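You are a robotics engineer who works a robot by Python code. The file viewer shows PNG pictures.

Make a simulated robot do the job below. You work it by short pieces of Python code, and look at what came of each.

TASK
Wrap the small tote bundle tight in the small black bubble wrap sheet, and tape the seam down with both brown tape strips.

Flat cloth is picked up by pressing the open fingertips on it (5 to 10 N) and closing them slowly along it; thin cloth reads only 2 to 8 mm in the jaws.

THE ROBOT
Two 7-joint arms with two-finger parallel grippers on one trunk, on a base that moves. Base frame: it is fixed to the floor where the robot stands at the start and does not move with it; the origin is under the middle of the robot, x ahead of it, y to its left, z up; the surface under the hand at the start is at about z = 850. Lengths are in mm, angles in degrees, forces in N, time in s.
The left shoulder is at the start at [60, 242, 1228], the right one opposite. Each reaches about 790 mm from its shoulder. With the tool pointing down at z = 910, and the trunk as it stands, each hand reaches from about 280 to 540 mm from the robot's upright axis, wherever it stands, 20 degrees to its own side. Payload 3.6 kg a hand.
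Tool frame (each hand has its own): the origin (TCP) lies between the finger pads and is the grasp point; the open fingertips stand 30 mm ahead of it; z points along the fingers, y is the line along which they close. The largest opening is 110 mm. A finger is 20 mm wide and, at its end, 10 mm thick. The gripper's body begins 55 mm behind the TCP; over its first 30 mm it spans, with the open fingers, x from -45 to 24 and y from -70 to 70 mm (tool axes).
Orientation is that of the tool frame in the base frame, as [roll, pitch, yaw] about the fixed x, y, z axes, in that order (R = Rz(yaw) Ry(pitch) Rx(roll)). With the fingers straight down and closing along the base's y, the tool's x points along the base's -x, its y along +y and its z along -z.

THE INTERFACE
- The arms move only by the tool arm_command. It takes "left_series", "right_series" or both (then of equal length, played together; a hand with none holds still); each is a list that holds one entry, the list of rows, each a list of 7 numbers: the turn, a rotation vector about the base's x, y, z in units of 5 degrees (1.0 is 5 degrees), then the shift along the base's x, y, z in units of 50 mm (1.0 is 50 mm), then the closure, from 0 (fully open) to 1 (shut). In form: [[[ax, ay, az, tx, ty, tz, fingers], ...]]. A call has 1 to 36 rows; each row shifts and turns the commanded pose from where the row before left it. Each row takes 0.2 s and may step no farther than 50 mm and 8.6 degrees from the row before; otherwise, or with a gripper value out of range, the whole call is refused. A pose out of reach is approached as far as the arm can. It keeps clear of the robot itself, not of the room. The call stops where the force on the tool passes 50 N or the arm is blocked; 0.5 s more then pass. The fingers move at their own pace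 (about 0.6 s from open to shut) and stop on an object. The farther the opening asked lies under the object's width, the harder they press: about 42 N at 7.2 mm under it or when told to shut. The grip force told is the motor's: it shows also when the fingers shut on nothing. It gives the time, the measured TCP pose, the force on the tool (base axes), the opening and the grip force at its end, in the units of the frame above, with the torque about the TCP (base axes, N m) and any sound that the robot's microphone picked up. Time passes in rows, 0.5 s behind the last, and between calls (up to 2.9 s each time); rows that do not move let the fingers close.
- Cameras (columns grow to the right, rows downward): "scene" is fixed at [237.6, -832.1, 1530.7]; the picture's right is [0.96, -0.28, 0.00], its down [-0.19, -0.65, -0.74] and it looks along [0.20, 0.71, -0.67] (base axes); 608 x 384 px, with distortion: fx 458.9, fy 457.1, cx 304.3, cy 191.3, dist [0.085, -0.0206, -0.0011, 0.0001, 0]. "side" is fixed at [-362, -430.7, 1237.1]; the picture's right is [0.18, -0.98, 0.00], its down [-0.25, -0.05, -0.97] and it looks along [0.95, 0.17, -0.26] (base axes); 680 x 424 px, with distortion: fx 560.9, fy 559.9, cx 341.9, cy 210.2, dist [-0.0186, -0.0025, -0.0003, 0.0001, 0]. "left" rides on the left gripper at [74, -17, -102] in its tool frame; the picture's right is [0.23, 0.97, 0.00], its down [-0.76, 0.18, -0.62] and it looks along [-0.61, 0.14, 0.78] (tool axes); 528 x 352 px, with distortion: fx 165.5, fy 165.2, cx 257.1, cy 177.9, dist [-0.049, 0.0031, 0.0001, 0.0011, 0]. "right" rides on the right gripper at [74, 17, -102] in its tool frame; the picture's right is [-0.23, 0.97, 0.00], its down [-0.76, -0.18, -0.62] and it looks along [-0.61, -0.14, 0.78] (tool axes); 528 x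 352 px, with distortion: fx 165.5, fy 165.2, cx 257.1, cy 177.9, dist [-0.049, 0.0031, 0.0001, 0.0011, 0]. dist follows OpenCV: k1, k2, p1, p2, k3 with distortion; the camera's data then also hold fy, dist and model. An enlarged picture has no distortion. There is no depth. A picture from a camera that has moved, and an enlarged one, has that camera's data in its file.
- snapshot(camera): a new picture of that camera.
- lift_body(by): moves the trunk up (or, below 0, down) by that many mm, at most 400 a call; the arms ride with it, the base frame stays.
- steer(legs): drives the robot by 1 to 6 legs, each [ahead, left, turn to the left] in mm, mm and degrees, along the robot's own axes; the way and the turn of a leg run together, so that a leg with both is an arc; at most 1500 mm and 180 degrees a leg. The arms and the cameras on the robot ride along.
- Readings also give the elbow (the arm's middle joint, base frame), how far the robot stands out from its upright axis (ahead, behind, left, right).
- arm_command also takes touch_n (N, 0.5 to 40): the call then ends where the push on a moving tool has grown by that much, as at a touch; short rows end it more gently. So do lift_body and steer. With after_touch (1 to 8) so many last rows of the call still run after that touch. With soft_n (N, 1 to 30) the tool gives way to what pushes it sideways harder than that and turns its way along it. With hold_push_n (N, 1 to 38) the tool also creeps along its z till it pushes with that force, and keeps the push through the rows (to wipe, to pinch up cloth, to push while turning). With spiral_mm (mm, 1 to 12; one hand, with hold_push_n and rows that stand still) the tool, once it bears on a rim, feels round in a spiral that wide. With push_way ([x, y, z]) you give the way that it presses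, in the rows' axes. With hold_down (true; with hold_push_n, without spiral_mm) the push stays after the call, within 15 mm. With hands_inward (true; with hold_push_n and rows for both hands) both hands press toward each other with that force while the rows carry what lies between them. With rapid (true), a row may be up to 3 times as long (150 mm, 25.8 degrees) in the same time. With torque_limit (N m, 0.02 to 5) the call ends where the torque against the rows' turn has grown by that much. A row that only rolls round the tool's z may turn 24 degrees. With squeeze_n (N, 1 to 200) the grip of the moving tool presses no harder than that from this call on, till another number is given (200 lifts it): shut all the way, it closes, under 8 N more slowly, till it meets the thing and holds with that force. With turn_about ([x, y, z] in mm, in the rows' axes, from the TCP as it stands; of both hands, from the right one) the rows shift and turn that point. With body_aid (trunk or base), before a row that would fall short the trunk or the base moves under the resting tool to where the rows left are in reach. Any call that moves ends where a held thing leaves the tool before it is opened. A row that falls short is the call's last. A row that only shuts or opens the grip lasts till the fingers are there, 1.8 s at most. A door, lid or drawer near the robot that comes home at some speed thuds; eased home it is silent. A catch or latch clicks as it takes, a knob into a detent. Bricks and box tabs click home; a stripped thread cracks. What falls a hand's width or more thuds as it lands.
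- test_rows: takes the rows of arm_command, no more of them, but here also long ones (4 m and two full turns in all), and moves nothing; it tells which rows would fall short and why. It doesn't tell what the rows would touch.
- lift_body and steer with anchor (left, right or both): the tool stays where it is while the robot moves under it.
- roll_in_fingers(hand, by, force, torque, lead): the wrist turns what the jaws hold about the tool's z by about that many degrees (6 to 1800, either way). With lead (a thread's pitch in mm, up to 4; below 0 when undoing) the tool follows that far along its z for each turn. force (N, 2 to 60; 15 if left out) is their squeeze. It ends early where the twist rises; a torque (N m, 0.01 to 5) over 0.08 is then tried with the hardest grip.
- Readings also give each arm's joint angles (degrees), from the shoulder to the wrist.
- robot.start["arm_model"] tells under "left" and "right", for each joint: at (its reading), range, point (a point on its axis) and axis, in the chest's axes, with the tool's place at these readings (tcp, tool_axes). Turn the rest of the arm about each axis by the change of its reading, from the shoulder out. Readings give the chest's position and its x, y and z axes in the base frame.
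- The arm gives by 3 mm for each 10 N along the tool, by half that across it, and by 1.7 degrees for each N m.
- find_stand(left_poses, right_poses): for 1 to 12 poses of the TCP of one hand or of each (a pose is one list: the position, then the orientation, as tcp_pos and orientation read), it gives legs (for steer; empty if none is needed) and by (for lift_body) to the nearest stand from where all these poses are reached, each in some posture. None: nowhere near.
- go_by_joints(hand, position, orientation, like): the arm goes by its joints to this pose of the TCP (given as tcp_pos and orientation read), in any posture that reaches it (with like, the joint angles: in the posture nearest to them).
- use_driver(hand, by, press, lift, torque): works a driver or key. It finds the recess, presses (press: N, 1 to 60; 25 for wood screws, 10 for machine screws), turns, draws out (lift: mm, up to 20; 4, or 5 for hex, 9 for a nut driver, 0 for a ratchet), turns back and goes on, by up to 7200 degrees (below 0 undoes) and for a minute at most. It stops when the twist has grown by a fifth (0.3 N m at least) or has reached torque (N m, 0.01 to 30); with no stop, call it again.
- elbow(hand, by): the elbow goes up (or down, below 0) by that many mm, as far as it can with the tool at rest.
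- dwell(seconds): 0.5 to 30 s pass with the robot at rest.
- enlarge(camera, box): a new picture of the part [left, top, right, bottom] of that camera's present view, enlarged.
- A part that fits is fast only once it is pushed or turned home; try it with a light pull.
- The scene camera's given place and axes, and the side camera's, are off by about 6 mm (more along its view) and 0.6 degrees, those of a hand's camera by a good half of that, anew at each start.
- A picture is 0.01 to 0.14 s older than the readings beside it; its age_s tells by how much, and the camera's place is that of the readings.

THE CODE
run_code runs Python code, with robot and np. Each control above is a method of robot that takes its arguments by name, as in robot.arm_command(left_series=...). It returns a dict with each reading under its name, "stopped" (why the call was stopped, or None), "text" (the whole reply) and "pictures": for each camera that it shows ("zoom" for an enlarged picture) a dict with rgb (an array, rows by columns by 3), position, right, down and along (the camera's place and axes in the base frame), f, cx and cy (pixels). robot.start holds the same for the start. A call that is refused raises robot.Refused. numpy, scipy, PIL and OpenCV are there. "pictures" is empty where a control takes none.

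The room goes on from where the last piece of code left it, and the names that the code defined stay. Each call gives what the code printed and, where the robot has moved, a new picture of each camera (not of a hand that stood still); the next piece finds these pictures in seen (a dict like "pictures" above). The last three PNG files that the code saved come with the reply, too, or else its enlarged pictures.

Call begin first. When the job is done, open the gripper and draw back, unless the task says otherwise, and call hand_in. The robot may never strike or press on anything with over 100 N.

Request:
begin()

```text
The code runs in /workdir/runs/start0.
time: 0.0
left_tcp_pos: [284.4, -3.2, 1217.5]
left_orientation: [-180.0, 0.0, 180.0]
left_force: [-0.7, -0.7, -0.7]
left_moment: [0.04, 0.0, -0.02]
left_grip_width: 110.2
left_gripper_force: 0.2
left_joint angles: [141.7, 13.3, -96.3, 113.8, 161.0, -93.7, 121.6]
left_elbow: [281.6, 282.6, 1447.3]
right_tcp_pos: [269.4, -310.5, 1200.6]
right_orientation: [-180.0, 0.0, -179.9]
right_force: [-0.9, 0.8, 0.5]
right_moment: [0.0, 0.01, 0.01]
right_grip_width: 110.0
right_gripper_force: 0.1
right_joint angles: [22.2, 138.5, 3.5, 137.0, 163.9, -85.0, 57.5]
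right_elbow: [25.8, -447.9, 1458.9]
trunk travel left (down, up): [-343.0, 420.0]
robot x, y, heading: [0.1, 1.8, -0.0]
stands out: [357.0, 295.0, 344.0, 524.0]
chest position: [40.5, -1.0, 1229.7]
chest axes: [[0.9937, 0.0, -0.112], [0.0, 1.0, 0.0001], [0.112, -0.0001, 0.9937]]
at 0 s; pictures: scene, right, left, side
```

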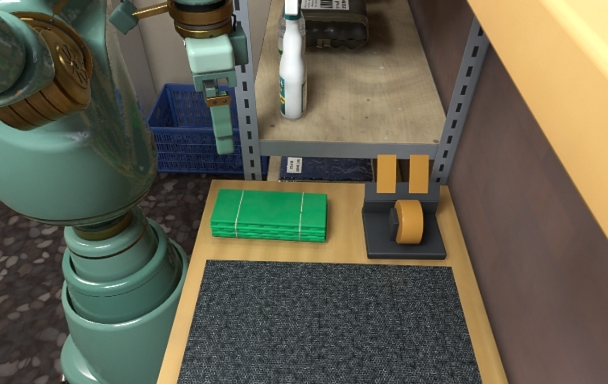

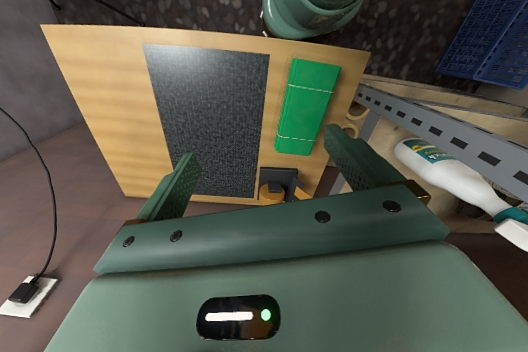

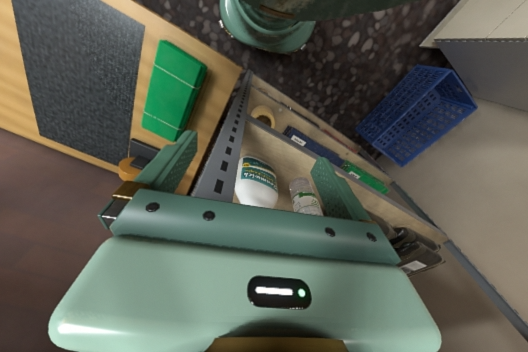

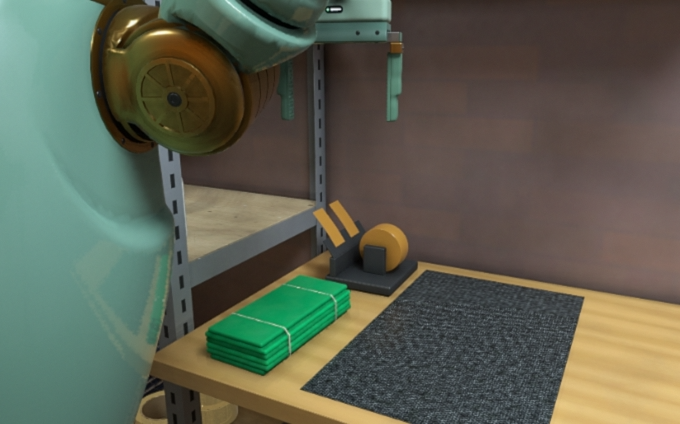

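```python
import numpy as np, cv2, json
from PIL import Image
print(robot.start.keys())
for k,v in robot.start['pictures'].items():
    print(k,{a:(b if a!='rgb' else b.shape) for a,b in v.items()})
print(robot.start['arm_model'])
z1=robot.enlarge(camera='scene',box=[340,130,480,280])
z2=robot.enlarge(camera='side',box=[290,180,440,310])
z3=robot.enlarge(camera='side',box=[180,250,380,390])
print(z1.keys()); print(z1['text'])
print({a:(b if a!='rgb' else b.shape) for a,b in z1['pictures']['zoom'].items()})
```

```text
dict_keys(['stopped', 'text', 'time', 'left_tcp_pos', 'left_orientation', 'left_force', 'left_moment', 'left_grip_width', 'left_gripper_force', 'left_joint angles', 'left_elbow', 'right_tcp_pos', 'right_orientation', 'right_force', 'right_moment', 'right_grip_width', 'right_gripper_force', 'right_joint angles', 'right_elbow', 'trunk travel left (down, up)', 'robot x, y, heading', 'stands out', 'chest position', 'chest axes', 'pictures', 'arm_model'])
scene {'position': array([ 237.6, -832.1, 1530.7]), 'right': array([ 0.9608, -0.2773,  0.    ]), 'down': array([-0.1869, -0.6476, -0.7387]), 'along': array([ 0.2048,  0.7097, -0.674 ]), 'f': 458.9, 'cx': 304.3, 'cy': 191.3, 'fy': 457.1, 'dist': array([ 0.085 , -0.0206, -0.0011,  0.0001,  0.    ]), 'model': 'radial', 'age_s': 0.122, 'rgb': (384, 608, 3)}
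right {'position': array([ 196. , -293.8, 1302.8]), 'right': array([ 0.2245,  0.9745, -0.0016]), 'down': array([ 0.7628, -0.1747,  0.6225]), 'along': array([ 0.6064, -0.1409, -0.7826]), 'f': 165.5, 'cx': 257.1, 'cy': 177.9, 'fy': 165.2, 'dist': array([-0.049 ,  0.0031,  0.0001,  0.0011,  0.    ]), 'model': 'radial', 'age_s': 0.045, 'rgb': (352, 528, 3)}
left {'position': array([ 212. ,  -19.1, 1318.9]), 'right': array([-2.273e-01,  9.739e-01, -8.000e-04]), 'down': array([0.7615, 0.1783, 0.6231]), 'along': array([ 0.6069,  0.1409, -0.7821]), 'f': 165.5, 'cx': 257.1, 'cy': 177.9, 'fy': 165.2, 'dist': array([-0.049 ,  0.0031,  0.0001,  0.0011,  0.    ]), 'model': 'radial', 'age_s': 0.034, 'rgb': (352, 528, 3)}
side {'position': array([-362. , -430.7, 1237.1]), 'right': array([ 0.181 , -0.9835,  0.    ]), 'down': array([-0.2516, -0.0463, -0.9667]), 'along': array([ 0.9508,  0.175 , -0.2558]), 'f': 560.9, 'cx': 341.9, 'cy': 210.2, 'fy': 559.9, 'dist': array([-0.0186, -0.0025, -0.0003,  0.0001,  0.    ]), 'model': 'radial', 'age_s': 0.08, 'rgb': (424, 680, 3)}
{'left': {'at': [141.67, 13.28, -96.29, 113.82, 160.98, -93.74, 121.57], 'range': [[-66.0, 170.0], [-23.0, 147.0], [-147.0, 147.0], [2.0, 144.0], [-164.0, 164.0], [-164.0, 164.0], [-172.0, 172.0]], 'point': [[19.6, 173.9, 0.2], [19.6, 241.9, 0.2], [76.0, 263.4, 71.7], [214.4, 285.4, 241.7], [229.9, 190.0, 244.4], [223.0, -1.5, 203.9], [229.1, -1.5, 149.3]], 'axis': [[0.0, -1.0, 0.0001], [-0.7847, 0.0001, 0.6199], [-0.6033, -0.2299, -0.7636], [0.7644, 0.1065, -0.6359], [0.0356, 0.9778, 0.2065], [-0.7896, 0.4528, 0.414], [-0.1124, 0.0001, 0.9937]], 'slides': [False, False, False, False, False, False, False], 'tcp': [244.3, -1.5, 15.1], 'tool_axes': [[-0.9937, -0.0008, -0.1124], [-0.0008, 1.0, -0.0002], [0.1124, -0.0001, -0.9937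]]}, 'right': {'at': [22.25, 138.48, 3.5, 137.05, 163.86, -85.02, 57.48], 'range': [[-66.0, 170.0], [-23.0, 147.0], [-147.0, 147.0], [2.0, 144.0], [-164.0, 164.0], [-164.0, 164.0], [-172.0, 172.0]], 'point': [[19.6, -173.5, 0.2], [19.6, -241.5, 0.3], [-7.0, -303.6, 65.1], [-42.5, -447.0, 228.6], [47.5, -411.6, 230.6], [209.3, -310.5, 186.7], [215.5, -310.5, 132.1]], 'axis': [[0.0, -1.0, 0.0001], [-0.9254, 0.0, -0.3789], [-0.2837, -0.6628, 0.6929], [-0.3073, 0.7474, 0.5891], [0.8266, 0.5164, -0.2239], [0.7825, -0.464, -0.4152], [0.1121, 0.0001, -0.9937]], 'slides': [False, False, False, False, False, False, False], 'tcp': [230.6, -310.5, -2.1], 'tool_axes': [[-0.9937, -0.0019, -0.1121], [-0.0019, 1.0, -0.0001], [0.1121, 0.0001, -0.9937]]}}
dict_keys(['stopped', 'text', '2.56 times; it has an f, cx and cy of its own', 'pictures'])
2.56 times; it has an f, cx and cy of its own
{'position': array([ 237.6, -832.1, 1530.7]), 'right': array([ 0.9608, -0.2773,  0.    ]), 'down': array([-0.1869, -0.6476, -0.7387]), 'along': array([ 0.2048,  0.7097, -0.674 ]), 'f': 1173.6, 'cx': 36.4, 'cy': 156.9, 'age_s': 0.122, 'rgb': (384, 608, 3)}
at 0 s; pictures: 002_zoom.png, 003_zoom.png, 004_zoom.png
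```

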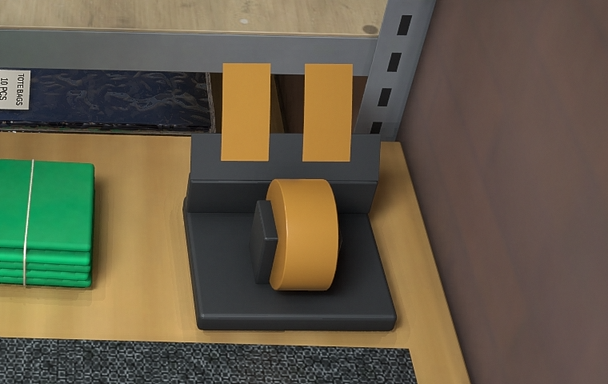

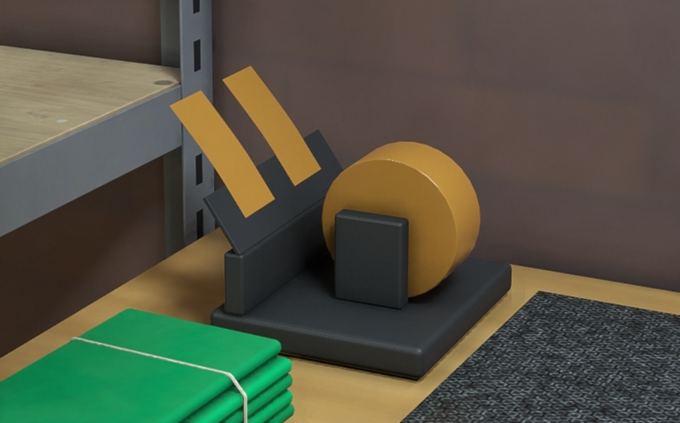

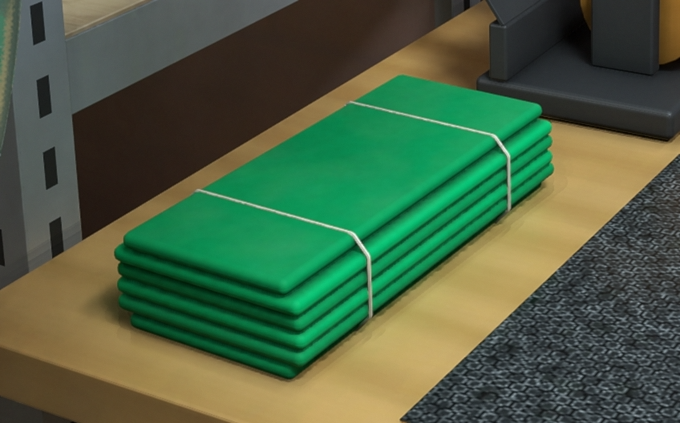

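```python
from scipy.spatial.transform import Rotation as Rot
def ray(c,u,v):
    fy=c.get('fy',c['f'])
    K=np.array([[c['f'],0,c['cx']],[0,fy,c['cy']],[0,0,1.]])
    d=np.array(c.get('dist',np.zeros(5)),float)
    p=cv2.undistortPointsIter(np.array([[[u,v]]],float),K,d,None,None,(3,100,1e-9))[0,0]
    r=p[0]*np.array(c['right'])+p[1]*np.array(c['down'])+np.array(c['along'])
    return np.array(c['position'],float),r/np.linalg.norm(r)
def onz(c,u,v,z):
    o,r=ray(c,u,v); return o+r*(z-o[2])/r[2]
def onax(c,u,v,ax,val):
    o,r=ray(c,u,v); return o+r*(val-o[ax])/r[ax]
def tri(*obs):
    A=np.zeros((3,3));b=np.zeros(3);R=[]
    for c,u,v in obs:
        o,r=ray(c,u,v);M=np.eye(3)-np.outer(r,r);A+=M;b+=M@o;R.append((o,M))
    p=np.linalg.solve(A,b)
    return p.round(1),[round(float(np.linalg.norm(M@(p-o))),1) for o,M in R]
def proj(c,P):
    P=np.atleast_2d(np.array(P,float))-np.array(c['position'])
    X=np.stack([P@np.array(c['right']),P@np.array(c['down']),P@np.array(c['along'])],1)
    fy=c.get('fy',c['f'])
    K=np.array([[c['f'],0,c['cx']],[0,fy,c['cy']],[0,0,1.]])
    return cv2.projectPoints(X,np.zeros(3),np.zeros(3),K,np.array(c.get('dist',np.zeros(5)),float))[0][:,0]
def up(c,name,s=2,box=None):
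    im=Image.fromarray(np.asarray(c['rgb']).astype(np.uint8))
    if box: im=im.crop(box)
    im.resize((int(im.width*s),int(im.height*s)),Image.LANCZOS).save(name)
S=robot.start['pictures']
Z1,Z2,Z3=[z['pictures']['zoom'] for z in (z1,z2,z3)]
np.set_printoptions(suppress=True,precision=1,linewidth=150)
print('tape1',tri((Z1,223,63),(Z2,170,105)),tri((Z1,271,63),(Z2,201,91)),tri((Z1,221,161),(Z2,245,217)),tri((Z1,268,161),(Z2,275,200)))
print('tape2',tri((Z1,305,63),(Z2,222,79)),tri((Z1,353,63),(Z2,251,66)),tri((Z1,303,161),(Z2,295,185)),tri((Z1,350,162),(Z2,321,168)))
print('sheet',tri((S['scene'],206,260),(S['side'],301,389),(S['right'],269,54)),tri((S['scene'],452,266),(S['side'],426,270),(S['right'],254,197)))
print('sheet far', tri((S['side'],584,297),(S['right'],180,194)), onz(S['right'],144,44,850),onz(S['side'],584,297,850))
for u,v in [(206,260),(452,266)]: print(onz(S['scene'],u,v,850))
for u,v in [(269,54),(254,197),(144,44),(41,25),(367,50),(124,197)]: print(onz(S['right'],u,v,850))
print('bundle',tri((S['scene'],219,190),(Z3,122,238)),tri((S['scene'],327,194),(Z3,402,74)),tri((S['scene'],326,227),(Z3,543,107)),tri((S['scene'],211,221),(Z3,282,286)))
up(S['right'],'a.png',2.5);up(S['scene'],'b.png',2);up(S['left'],'c.png',2)
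```

```text
tape1 (array([ 564.9, -204.6,  985.7]), [5.4, 5.4]) (array([ 599.8, -214. ,  985.1]), [5.5, 5.5]) (array([ 551.2, -248.5,  928.7]), [5.1, 5.1]) (array([ 585.2, -258.5,  928.3]), [5.5, 5.5])
tape2 (array([ 624. , -221.3,  985.9]), [5.0, 5.0]) (array([ 658.6, -231.4,  985.8]), [5.2, 5.2]) (array([ 610.3, -265.9,  929.2]), [4.9, 4.9]) (array([ 644.2, -275.9,  929.2]), [4.4, 4.4])
sheet (array([ 210.2, -271. ,  865. ]), [7.9, 6.9, 2.4]) (array([ 633.3, -404.8,  862.6]), [8.8, 2.7, 7.0])
sheet far (array([ 545. , -668. ,  865.4]), [0.8, 0.8]) [ 122.4 -534.2  850. ] [ 581.2 -676.9  850. ]
[ 213.4 -249.1  850. ]
[ 649.9 -389.1  850. ]
[ 208.2 -270.4  850. ]
[ 636.  -408.1  850. ]
[ 122.4 -534.2  850. ]
[  23.7 -741.3  850. ]
[245.4 -54.6 850. ]
[ 523.  -918.4  850. ]
bundle (array([ 262. , -133. ,  905.6]), [7.0, 7.0]) (array([ 465.8, -205.6,  907.6]), [6.5, 6.5]) (array([ 436.5, -288.2,  906. ]), [5.9, 5.9]) (array([ 234.9, -214.3,  904.9]), [7.0, 7.0])
at 0 s; pictures: a.png, b.png, c.png
```

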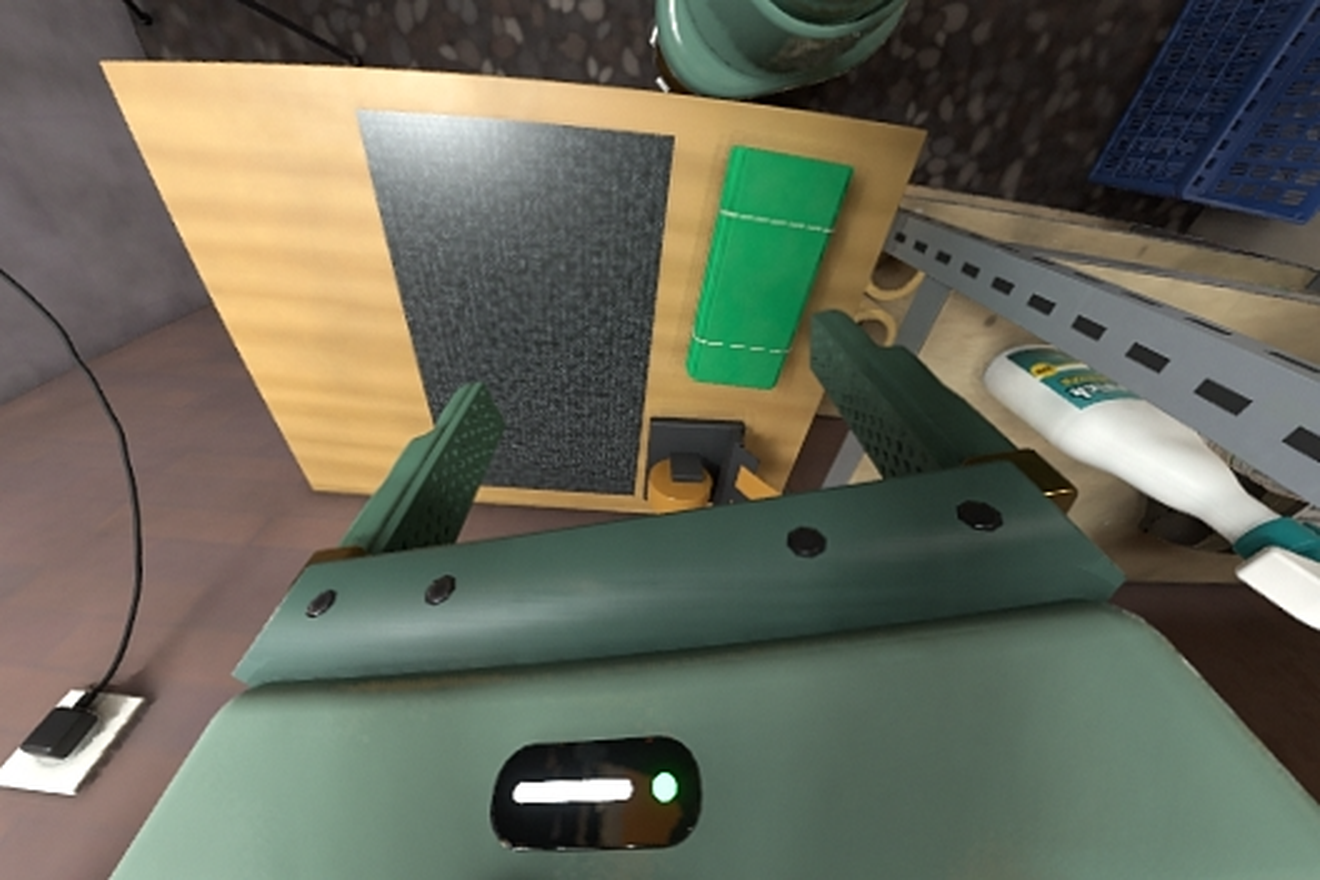

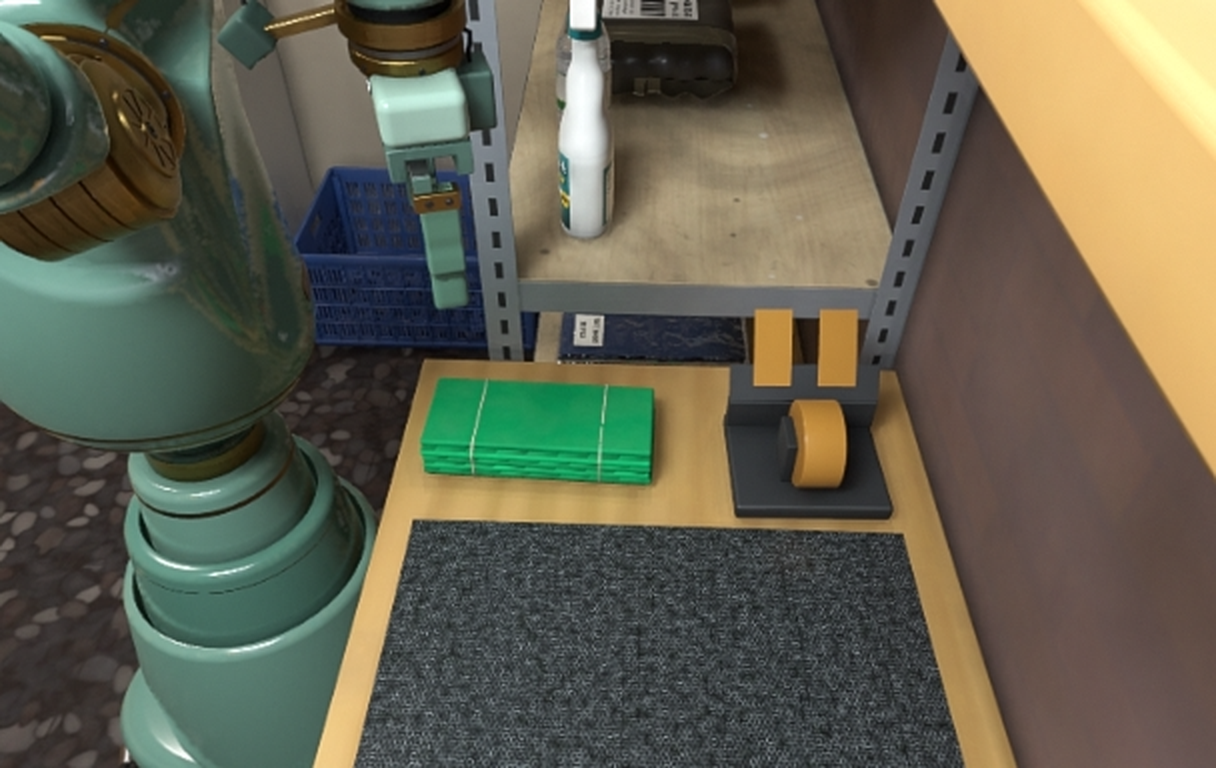

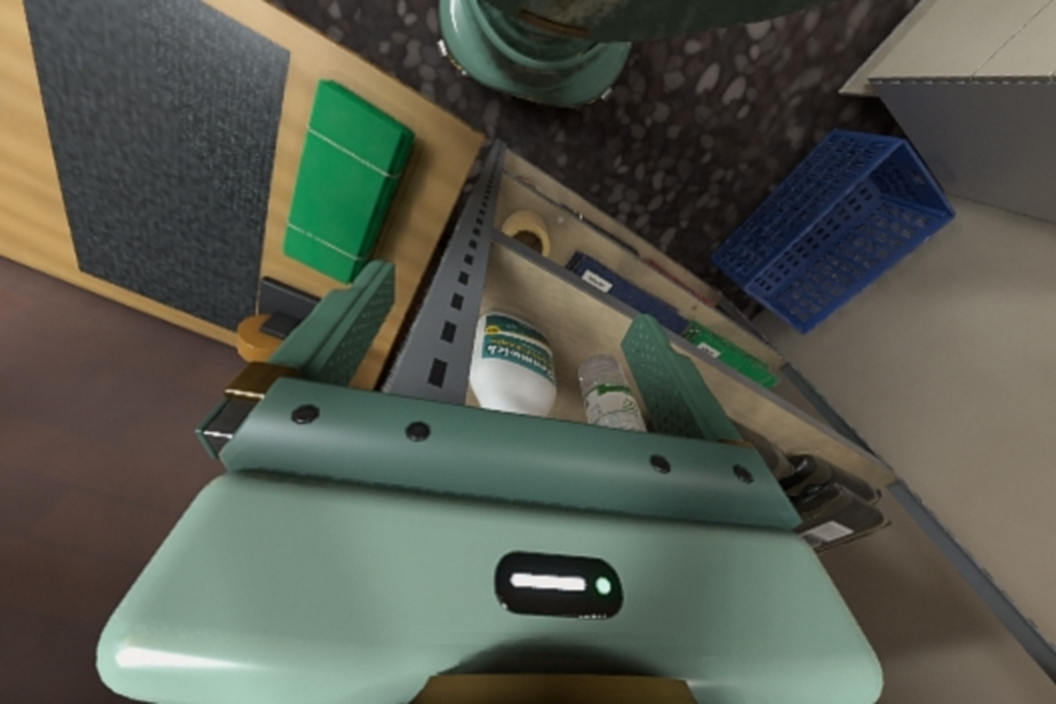

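```python
ang=np.radians(-17.6)
U=np.array([np.cos(ang),np.sin(ang),0]);V=np.array([-np.sin(ang),np.cos(ang),0]);Zv=np.array([0,0,1.])
RT=np.stack([U,V,Zv],1)
def T(p): return (RT.T@np.array(p,float))
def B(p): return RT@np.array(p,float)
def onT(c,u,v,ax,val):
    o,r=ray(c,u,v);o=T(o);r=T(r); return o+r*(val-o[ax])/r[ax]
for k in S: print(k,T(S[k]['position']))
print('table',[T(onz(S['right'],u,v,850)) for u,v in [(41,25),(370,52),(124,197)]],[T(onz(S['scene'],u,v,850)) for u,v in [(212,180),(447,185),(158,383),(507,383)]])
print('sheet',[T(onz(S['right'],u,v,852)) for u,v in [(269,54),(254,197),(144,44)]],[T(onz(S['left'],u/2,v/2,852)) for u,v in [(289,51),(80,271)]])
# uprights: intersection of vertical planes
def vline(c1,p1,c2,p2):
    o1,r1=ray(c1,*p1);o2,r2=ray(c2,*p2)
    t=np.linalg.solve(np.stack([r1[:2],-r2[:2]],1),(o2-o1)[:2]); return T(o1+t[0]*r1),T(o2+t[1]*r2)
print('front upright',vline(S['scene'],(249,135),S['side'],(178,235)),vline(S['left'],(222,166),S['right'],(435,130)))
print('back upright',vline(S['scene'],(459,108),S['side'],(319,150)))
print('shelf board',tri((S['scene'],259,141),(S['side'],189,263)),T(tri((S['scene'],438,144),(S['side'],314,207))[0]))
for z in (1300,1350,1400,1450): print('overhead',z,T(onz(S['scene'],467,0,z)),T(onz(S['scene'],607,208,z)))
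print('bottle',T(tri((S['scene'],292,70),(S['left'],255,175),(S['right'],430,160))[0]))
for p in ([564.9,-204.6,985.7],[599.8,-214,985.1],[551.2,-248.5,928.7],[624,-221.3,985.9],[658.6,-231.4,985.8]): print(T(p))
print('hands',T(robot.start['left_tcp_pos']),T(robot.start['right_tcp_pos']),T(robot.start['left_elbow']))
up(S['side'],'a.png',2)
```

```text
scene [ 478.1 -721.3 1530.7]
right [ 275.7 -220.8 1302.8]
left [ 207.9   45.9 1318.9]
side [-214.8 -520.  1237.1]
table [array([ 246.7, -699.4,  850. ]), array([253.1,  30.6, 850. ]), array([ 776.2, -717.2,  850. ])] [array([249.5,  56.8, 850. ]), array([774.1,  53.4, 850. ]), array([ 252.2, -405.9,  850. ]), array([ 769.6, -390.6,  850. ])]
sheet [array([ 280.2, -194.9,  852. ]), array([ 727.6, -196.8,  852. ]), array([ 278.2, -471.1,  852. ])] [array([ 289.4, -190.6,  852. ]), array([ 738.1, -463.5,  852. ])]
front upright (array([345.9,  41.9, 986.4]), array([345.9,  41.9, 999.8])) (array([ 347.5,   70.7, 1125.1]), array([ 347.5,   70.7, 1059. ]))
back upright (array([ 752.8,   47.3, 1051.8]), array([ 752.8,   47.3, 1066. ]))
shelf board (array([362.4, -63.6, 957. ]), [7.9, 7.9]) [734.4  53.5 955.3]
overhead 1300 [ 676.2  -87.4 1300. ] [ 682.4 -480.6 1300. ]
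overhead 1350 [ 633.2 -224.8 1350. ] [ 638.1 -532.7 1350. ]
overhead 1400 [ 590.3 -362.2 1400. ] [ 593.9 -584.9 1400. ]
overhead 1450 [ 547.4 -499.6 1450. ] [ 549.6 -637.1 1450. ]
bottle [ 416.3  158.  1039.7]
[600.3 -24.2 985.7]
[636.4 -22.6 985.1]
[600.5 -70.2 928.7]
[661.7 -22.3 985.9]
[697.7 -21.4 985.8]
hands [ 272.1   82.9 1217.5] [ 350.7 -214.5 1200.6] [ 183.   354.5 1447.3]
at 0 s; pictures: a.png
```

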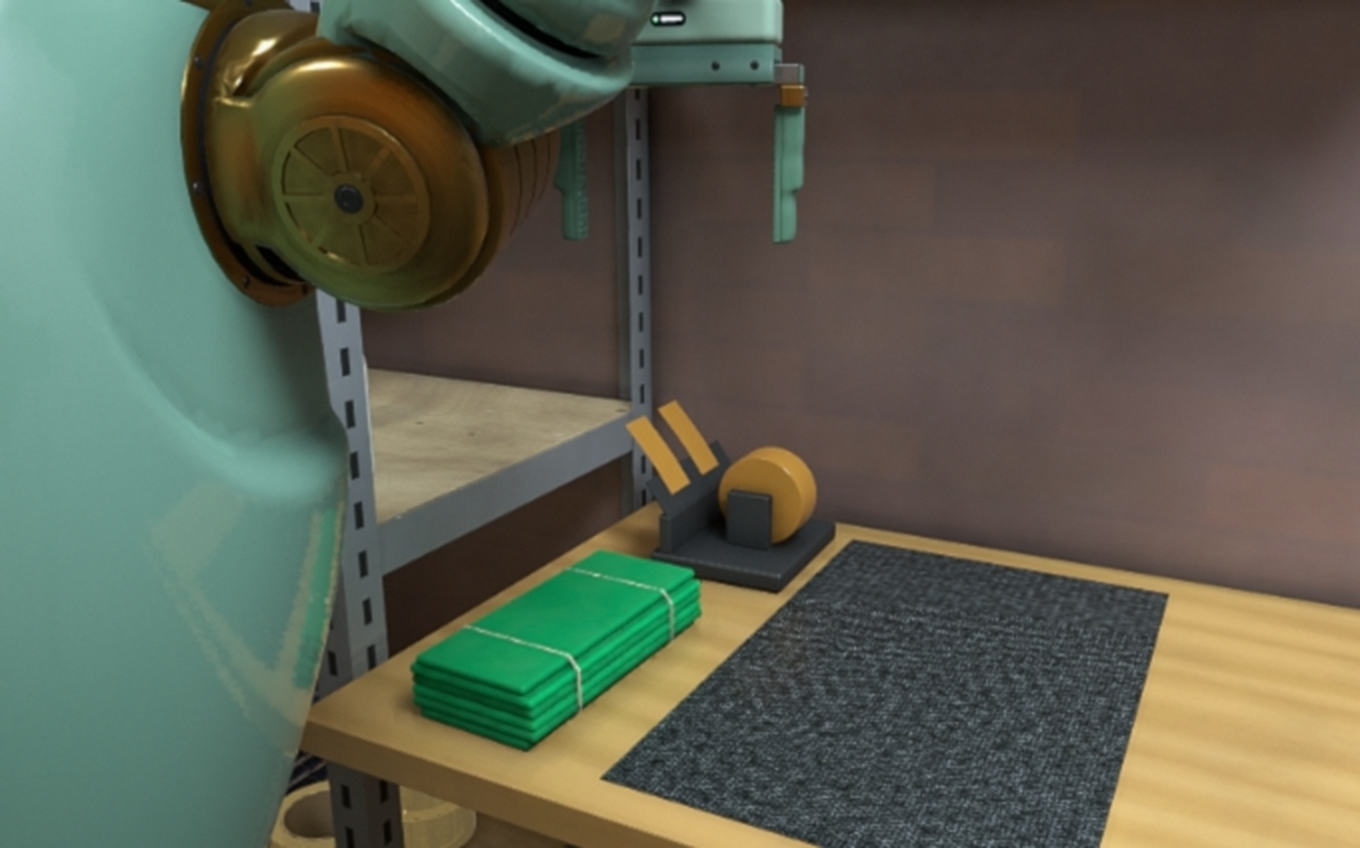

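```python
last=robot.start
def Rof(o): return Rot.from_euler('xyz',o,degrees=True).as_matrix()
def pose(h,r=None):
    r=r or last
    return T(r[h+'_tcp_pos']),RT.T@Rof(r[h+'_orientation'])
def mk(z,x):
    z=np.array(z,float);z/=np.linalg.norm(z);x=np.array(x,float);x=x-z*(x@z);x/=np.linalg.norm(x)
    return np.stack([x,np.cross(z,x),z],1)
def Rax(a,d):
    a={'u':[1,0,0],'v':[0,1,0],'z':[0,0,1]}.get(a,a) if isinstance(a,str) else a
    a=np.array(a,float); return Rot.from_rotvec(a/np.linalg.norm(a)*np.radians(d)).as_matrix()
DOWN=mk([0,0,-1],[-1,0,0])
grip={'left':0.,'right':0.}
def gw(w): return float(np.clip(1-w/110.,0,1))
def rows_for(h,wps,step=30,astep=7,ns=None):
    p,R=pose(h);g=grip[h];rows=[];cnt=[]
    for i,w in enumerate(wps):
        p2=p if w[0] is None else np.array(w[0],float)
        R2=R if len(w)<2 or w[1] is None else w[1]
        g2=g if len(w)<3 or w[2] is None else w[2]
        rv=np.degrees(Rot.from_matrix(R2@R.T).as_rotvec())
        n=max(1,int(np.ceil(np.linalg.norm(p2-p)/step)),int(np.ceil(np.linalg.norm(rv)/astep)))
        if len(w)>3: n=max(n,w[3])
        if ns: n=ns[i]
        for k in range(n): rows.append([*(B(rv)/n/5),*(B(p2-p)/n/50),g+(g2-g)*(k+1)/n])
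        cnt.append(n);p,R,g=p2,R2,g2
    return [[float(x) for x in r] for r in rows],cnt
def show(r,hs=('left','right')):
    if r.get('stopped'): print('STOPPED:',r['stopped'])
    for h in hs:
        if h+'_tcp_pos' not in r: continue
        p,R=pose(h,r)
        print(h,'p',p,'z',np.array2string(R[:,2],precision=2),'x',np.array2string(R[:,0],precision=2),'F',T(r[h+'_force']),'w',r[h+'_grip_width'],'gf',r[h+'_gripper_force'],'elb',T(r[h+'_elbow']).round(0),'q',np.round(r[h+'_joint angles']).astype(int).tolist())
    known=('time','left_','right_','trunk','robot x','stands','chest')
    for l in r['text'].split('\n'):
        if l and not l.startswith(known) and not l.startswith('at '): print('  >',l)
def upd(r):
    global last
    last={**last,**r}; return r
def go(L=None,R=None,step=30,astep=7,test=False,quiet=False,**kw):
    a={}
    if L and R:
        c1=rows_for('left',L,step,astep)[1];c2=rows_for('right',R,step,astep)[1];ns=[max(x,y) for x,y in zip(c1,c2)]
    else: ns=None
    if L: a['left']=rows_for('left',L,step,astep,ns)[0]
    if R: a['right']=rows_for('right',R,step,astep,ns)[0]
    n=len(next(iter(a.values())))
    if test:
        r=robot.test_rows(**{h+'_series':[a[h]] for h in a}); print(r['text']); return r
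    for i in range(0,n,36):
        r=upd(robot.arm_command(**{h+'_series':[a[h][i:i+36]] for h in a},**kw))
        for h in a: grip[h]=a[h][i:i+36][-1][6]
        if r.get('stopped'): break
    if not quiet or r.get('stopped'): show(r,tuple(a))
    return r
def body(r=None):
    r=r or last
    x=r['robot x, y, heading'];print('base',T([x[0],x[1],0])[:2],'head',round(x[2]+17.6,1),'chest',T(r['chest position']),r['chest axes'][0],'travel',r['trunk travel left (down, up)'],'out',r['stands out'])
pl,Rl=pose('left');pr,Rr=pose('right')
go(R=[(pr+[-30,-120,0],mk([-0.1,-0.6,-0.8],[0,1,-1]))],test=True)
go(L=[(pl+[-40,20,0],)],test=True)
```

```text
right hand would fall short: row 8, 10 (row 8: joint 4 at its end (1 is at the shoulder); short by 4.0 mm and 3.0 degrees; another posture of the arm reaches the last pose; with body_aid the robot looks for a place from which the rows are in reach)
every row is in reach
at 0 s; pictures: scene, side
```

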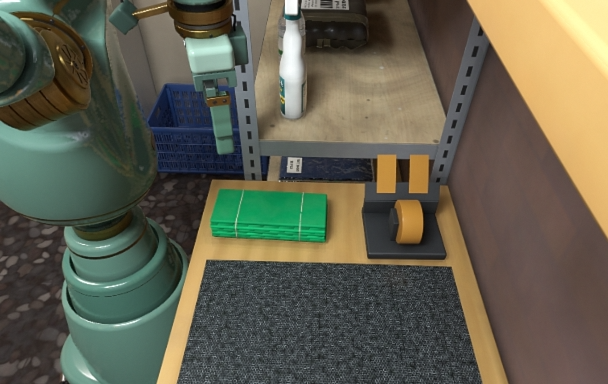

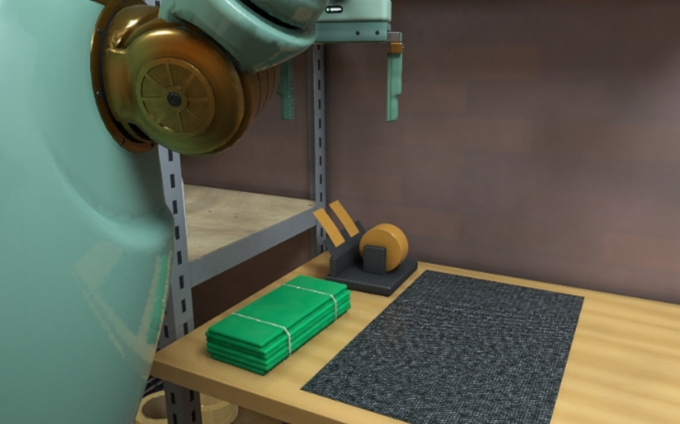

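```python
go(L=[(pl+[-35,15,0],)])
go(R=[(pr+[20,-150,-20],mk([0.0,-0.15,-1],[0.1,1,0]))],test=True)
r=go(R=[(pr+[20,-150,-20],mk([0.0,-0.15,-1],[0.1,1,0]))])
print(r['text'])
P1=r['pictures']
```

```text
left p [ 236.9   98.9 1216.5] z [ 0.  0. -1.] x [-0.95 -0.3  -0.  ] F [ 0.3  0.1 -0.3] w 110.2 gf 0.0 elb [ 162.  373. 1453.] q [144, 18, -95, 122, 162, -92, 124]
  > left joints allow a turn about the tool's z of: [330.0, -50.0]
every row is in reach
right p [ 371.3 -363.9 1180.4] z [-0.   -0.15 -0.99] x [ 0.1   0.98 -0.15] F [ 0.4 -0.5  0. ] w 110.0 gf 0.0 elb [ 112. -447. 1433.] q [36, 138, -27, 130, 149, -93, 154]
  > right joints allow a turn about the tool's z of: [30.0, -360.0]
time: 5.0
left_tcp_pos: [256.2, 22.8, 1218.1]
left_orientation: [-180.0, 0.0, 180.0]
left_force: [-0.2, -0.5, 0.0]
left_moment: [0.0, 0.0, 0.02]
left_grip_width: 110.2
left_gripper_force: 0.0
left_joint angles: [144.3, 17.8, -94.7, 121.6, 162.5, -91.9, 123.8]
left_elbow: [267.1, 307.0, 1453.3]
right_tcp_pos: [243.9, -459.1, 1180.4]
right_orientation: [179.3, 8.4, 66.5]
right_force: [0.2, -0.6, 0.0]
right_moment: [0.0, 0.01, -0.02]
right_grip_width: 110.0
right_gripper_force: 0.0
right_joint angles: [36.4, 137.9, -27.4, 130.4, 149.0, -92.9, 153.7]
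right_elbow: [-28.4, -459.7, 1432.7]
right joints allow a turn about the tool's z of: [30.0, -360.0]
trunk travel left (down, up): [-343.0, 420.0]
robot x, y, heading: [0.1, 1.8, -0.0]
stands out: [336.0, 295.0, 369.0, 532.0]
chest position: [40.3, -1.0, 1229.8]
chest axes: [[0.9937, 0.0, -0.1118], [0.0, 1.0, 0.0002], [0.1118, -0.0002, 0.9937]]
at 5 s; pictures: scene, right, left, side
```

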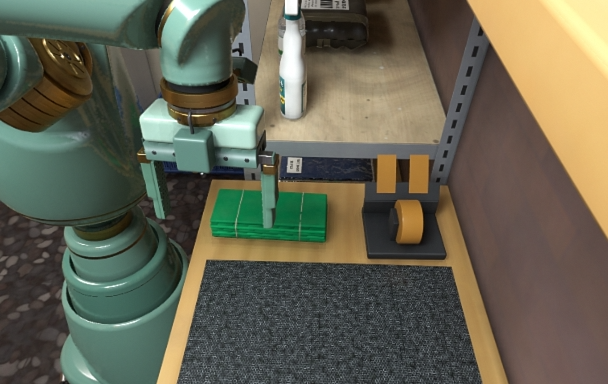

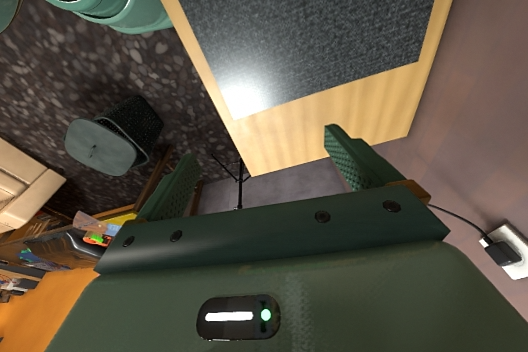

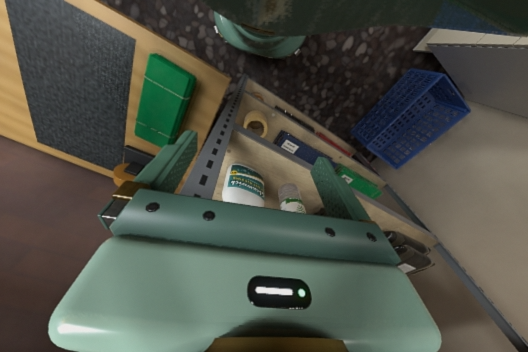

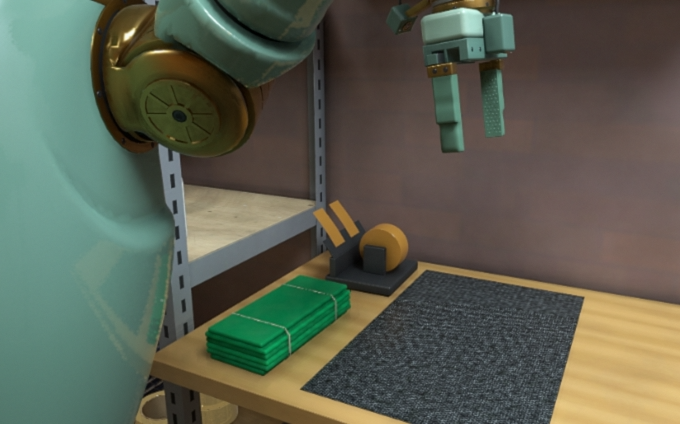

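```python
c=P1['right']
for nm,u,v,z in [('bin base',140,96,0),('bin base2',163,125,0),('bin top',100,119,300),('bin top',100,119,400),('bin top',135,150,400),('bin top',66,135,400),('stand',241,180,0),('stand leg',211,152,0),('base rim',135,32,100),('base rim',170,25,100),('sofa',66,179,400),('rack',172,146,0),('socket',505,255,1100)]:
    print(nm,T(onz(c,u,v,z)))
print('sheet',[T(onz(c,u,v,852)) for u,v in [(234,120),(419,61)]],'table',[T(onz(c,u,v,850)) for u,v in [(250,176),(408,135)]])
print(onT(c,505,255,0,785))
up(c,'a.png',2.5)
z=robot.enlarge(camera='right',box=[30,60,270,220])
```

```text
Traceback (most recent call last):
  File "code6", line 2, in <module>
    c=P1['right']
      ~~^^^^^^^^^
KeyError: 'right'
at 5 s; pictures: none, as the robot has not moved
```

```python
print(P1.keys(),seen.keys())
P1=dict(seen)
c=P1['right']
for nm,u,v,z in [('bin base',140,96,0),('bin base2',163,125,0),('bin top',100,119,300),('bin top',100,119,400),('bin top',135,150,400),('bin top',66,135,400),('stand',241,180,0),('stand leg',211,152,0),('base rim',135,32,100),('base rim',170,25,100),('sofa',66,179,400),('rack',172,146,0),('socket',505,255,1100)]:
    print(nm,T(onz(c,u,v,z)))
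print('sheet',[T(onz(c,u,v,852)) for u,v in [(234,120),(419,61)]],'table',[T(onz(c,u,v,850)) for u,v in [(250,176),(408,135)]])
print(onT(c,505,255,0,785))
up(c,'a.png',2.5)
```

```text
dict_keys([]) dict_keys(['scene', 'right', 'left', 'side'])
bin base [-495.8 -427.8   -0. ]
bin base2 [-499.6 -678.4    0. ]
bin top [-622.6 -403.9  300. ]
bin top [-517.7 -390.9  400. ]
bin top [-506.  -626.1  400. ]
bin top [-808.  -381.5  400. ]
stand [ -163.6 -1535.8     0. ]
stand leg [ -274.1 -1068.5     0. ]
base rim [-194.1 -140.4  100. ]
base rim [   0. -186.  100.]
sofa [-1229.1  -628.6   400. ]
rack [-569.5 -877.8    0. ]
socket [ 1379.4 -1512.9  1100. ]
sheet [array([ 286.7, -466. ,  852. ]), array([ 742.3, -472.2,  852. ])] table [array([ 249.4, -686.4,  850. ]), array([ 779.5, -696.4,  850. ])]
[ 785.  -766.4 1203.1]
at 5 s; pictures: a.png
```

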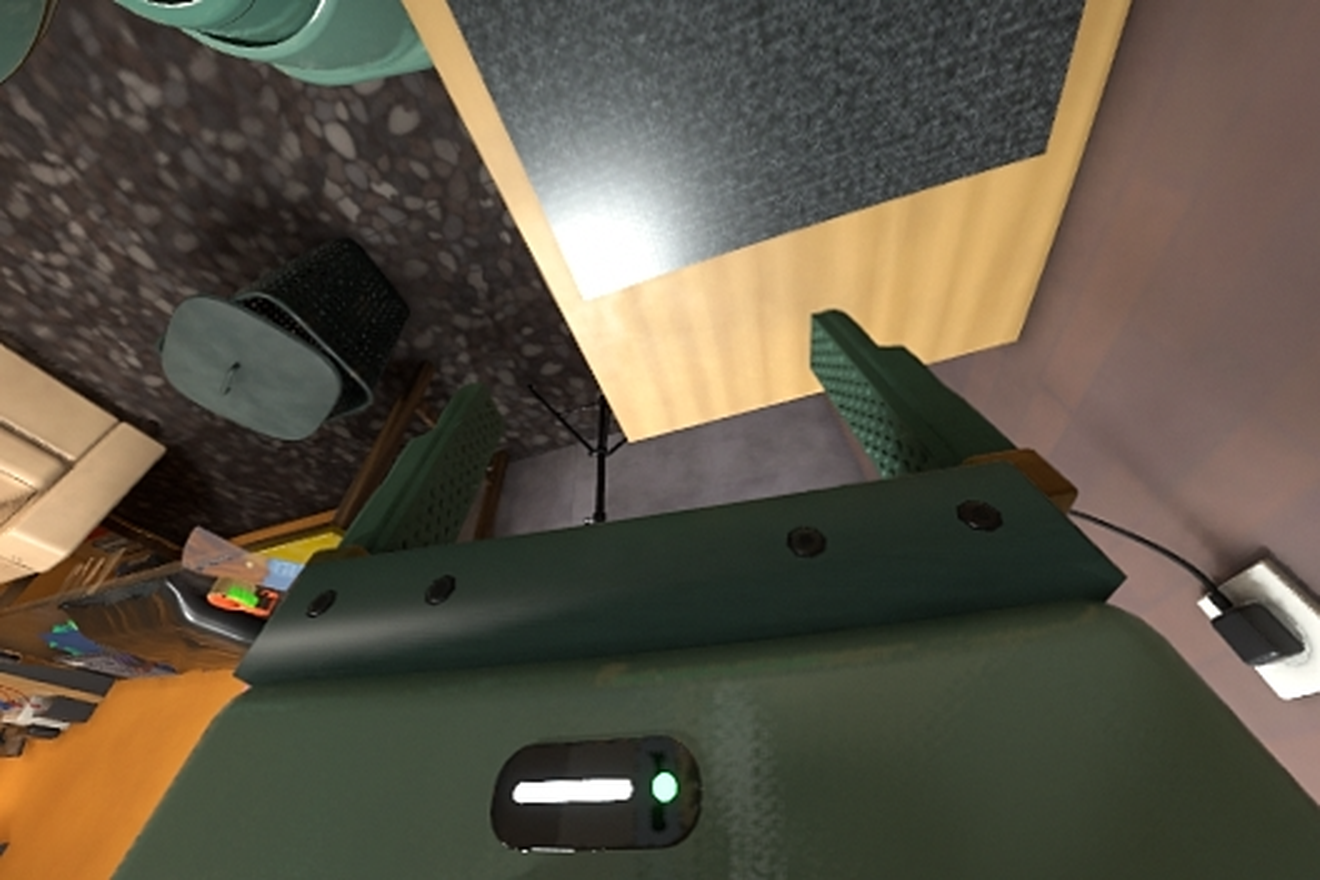

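```python
views=[]
def snap(*names):
    out={}
    for n in names:
        r=robot.snapshot(camera=n); out[n]=r['pictures'][n]
    out['pose']={h:pose(h) for h in ('left','right')};out['w']={h:last[h+'_grip_width'] for h in ('left','right')}
    return out
views.append({**P1,'pose':{h:pose(h) for h in ('left','right')},'w':{'left':110,'right':110}})
go(R=[([420,-250,1090],DOWN),([450,-130,1040],DOWN)],test=True)
go(R=[([420,-250,1090],DOWN),([450,-130,1040],DOWN)])
views.append(snap('right','scene','side'))
up(views[-1]['right'],'a.png',2.5)
```

```text
every row is in reach
right p [ 448.4 -129.1 1040.1] z [ 0.  0. -1.] x [-1. -0. -0.] F [-0.4 -1.2  0.8] w 110.0 gf 0.1 elb [ 363. -368. 1369.] q [-39, 132, 35, 125, 124, -70, 96]
  > right joints allow a turn about the tool's z of: [90.0, -280.0]
at 9 s; pictures: scene, right, side, a.png
```

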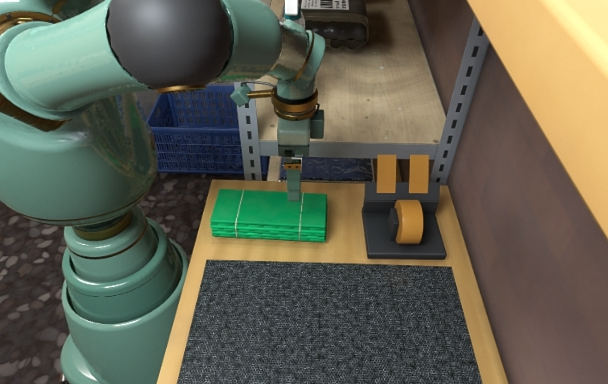

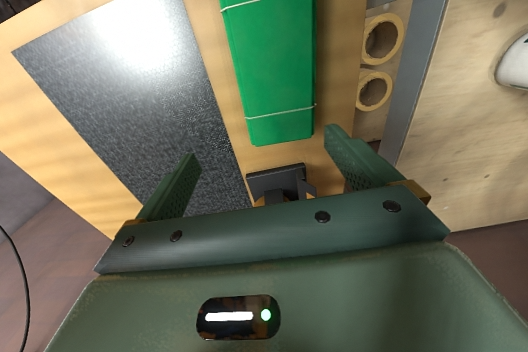

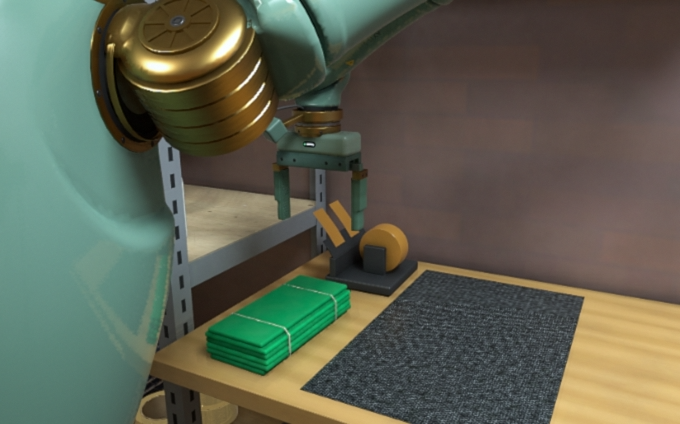

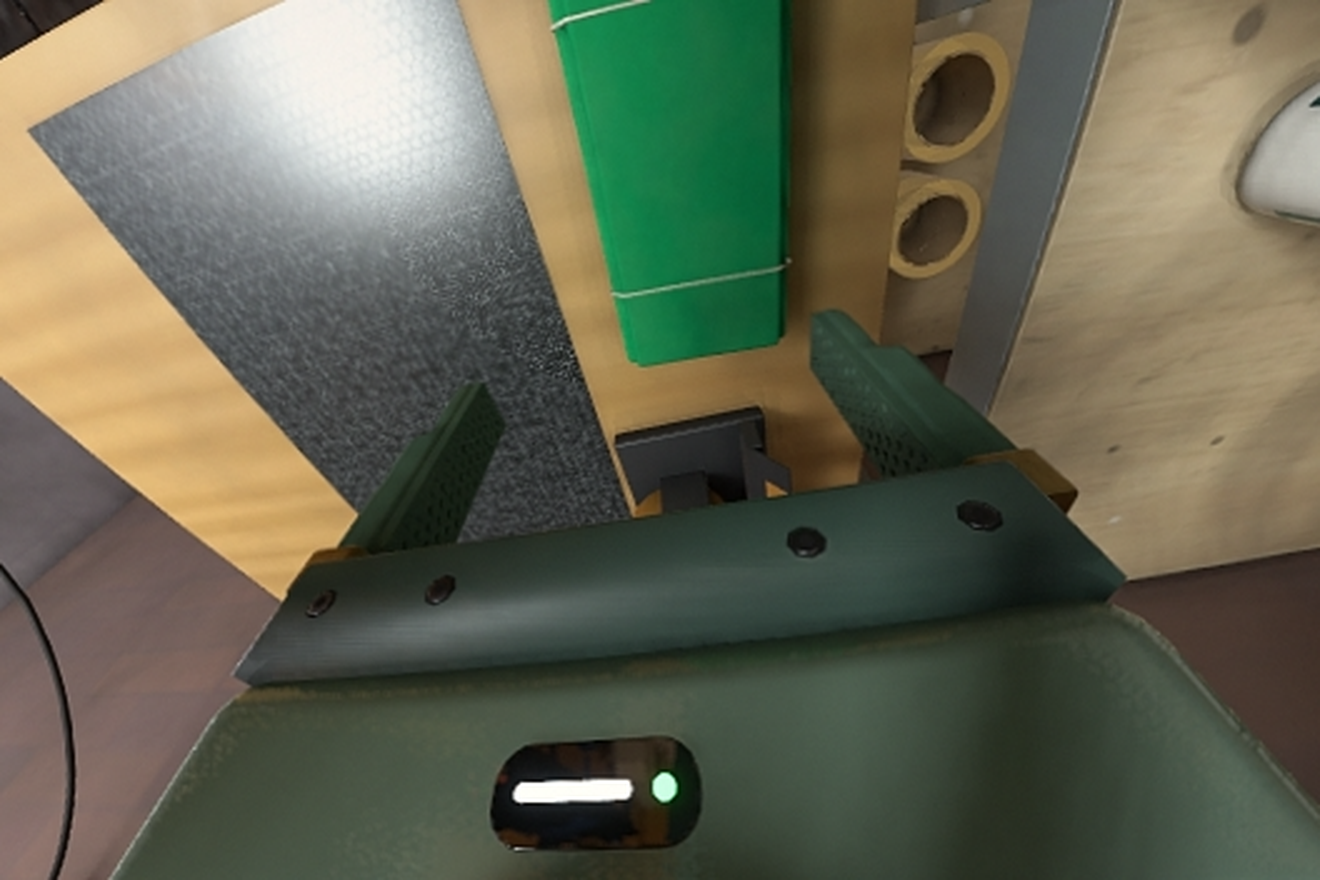

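```python
go(R=[([520,-110,1030],Rax('v',-35)@DOWN)])
views.append(snap('right','scene','side'))
up(views[-1]['right'],'a.png',2.5)
go(R=[([520,-200,1100],mk([1,0.1,-0.1],[0,0,1]) if False else Rax('v',-85)@DOWN)],test=True)
```

```text
right p [ 521.5 -110.6 1028.4] z [ 0.57 -0.   -0.82] x [-0.82  0.   -0.57] F [ 1.  -1.5  0.5] w 110.0 gf 0.1 elb [ 386. -346. 1352.] q [-47, 136, 36, 131, 74, -73, 133]
  > right joints allow a turn about the tool's z of: [40.0, -310.0]
right hand would fall short: row 5, 6, 7, 8 (row 5: joint 4 at its end (1 is at the shoulder); short by 14.0 mm and 6.0 degrees; the last pose is in reach with the trunk moved by 50.0 mm; with body_aid the robot looks for a place from which the rows are in reach)
at 11 s; pictures: scene, right, side, a.png
```

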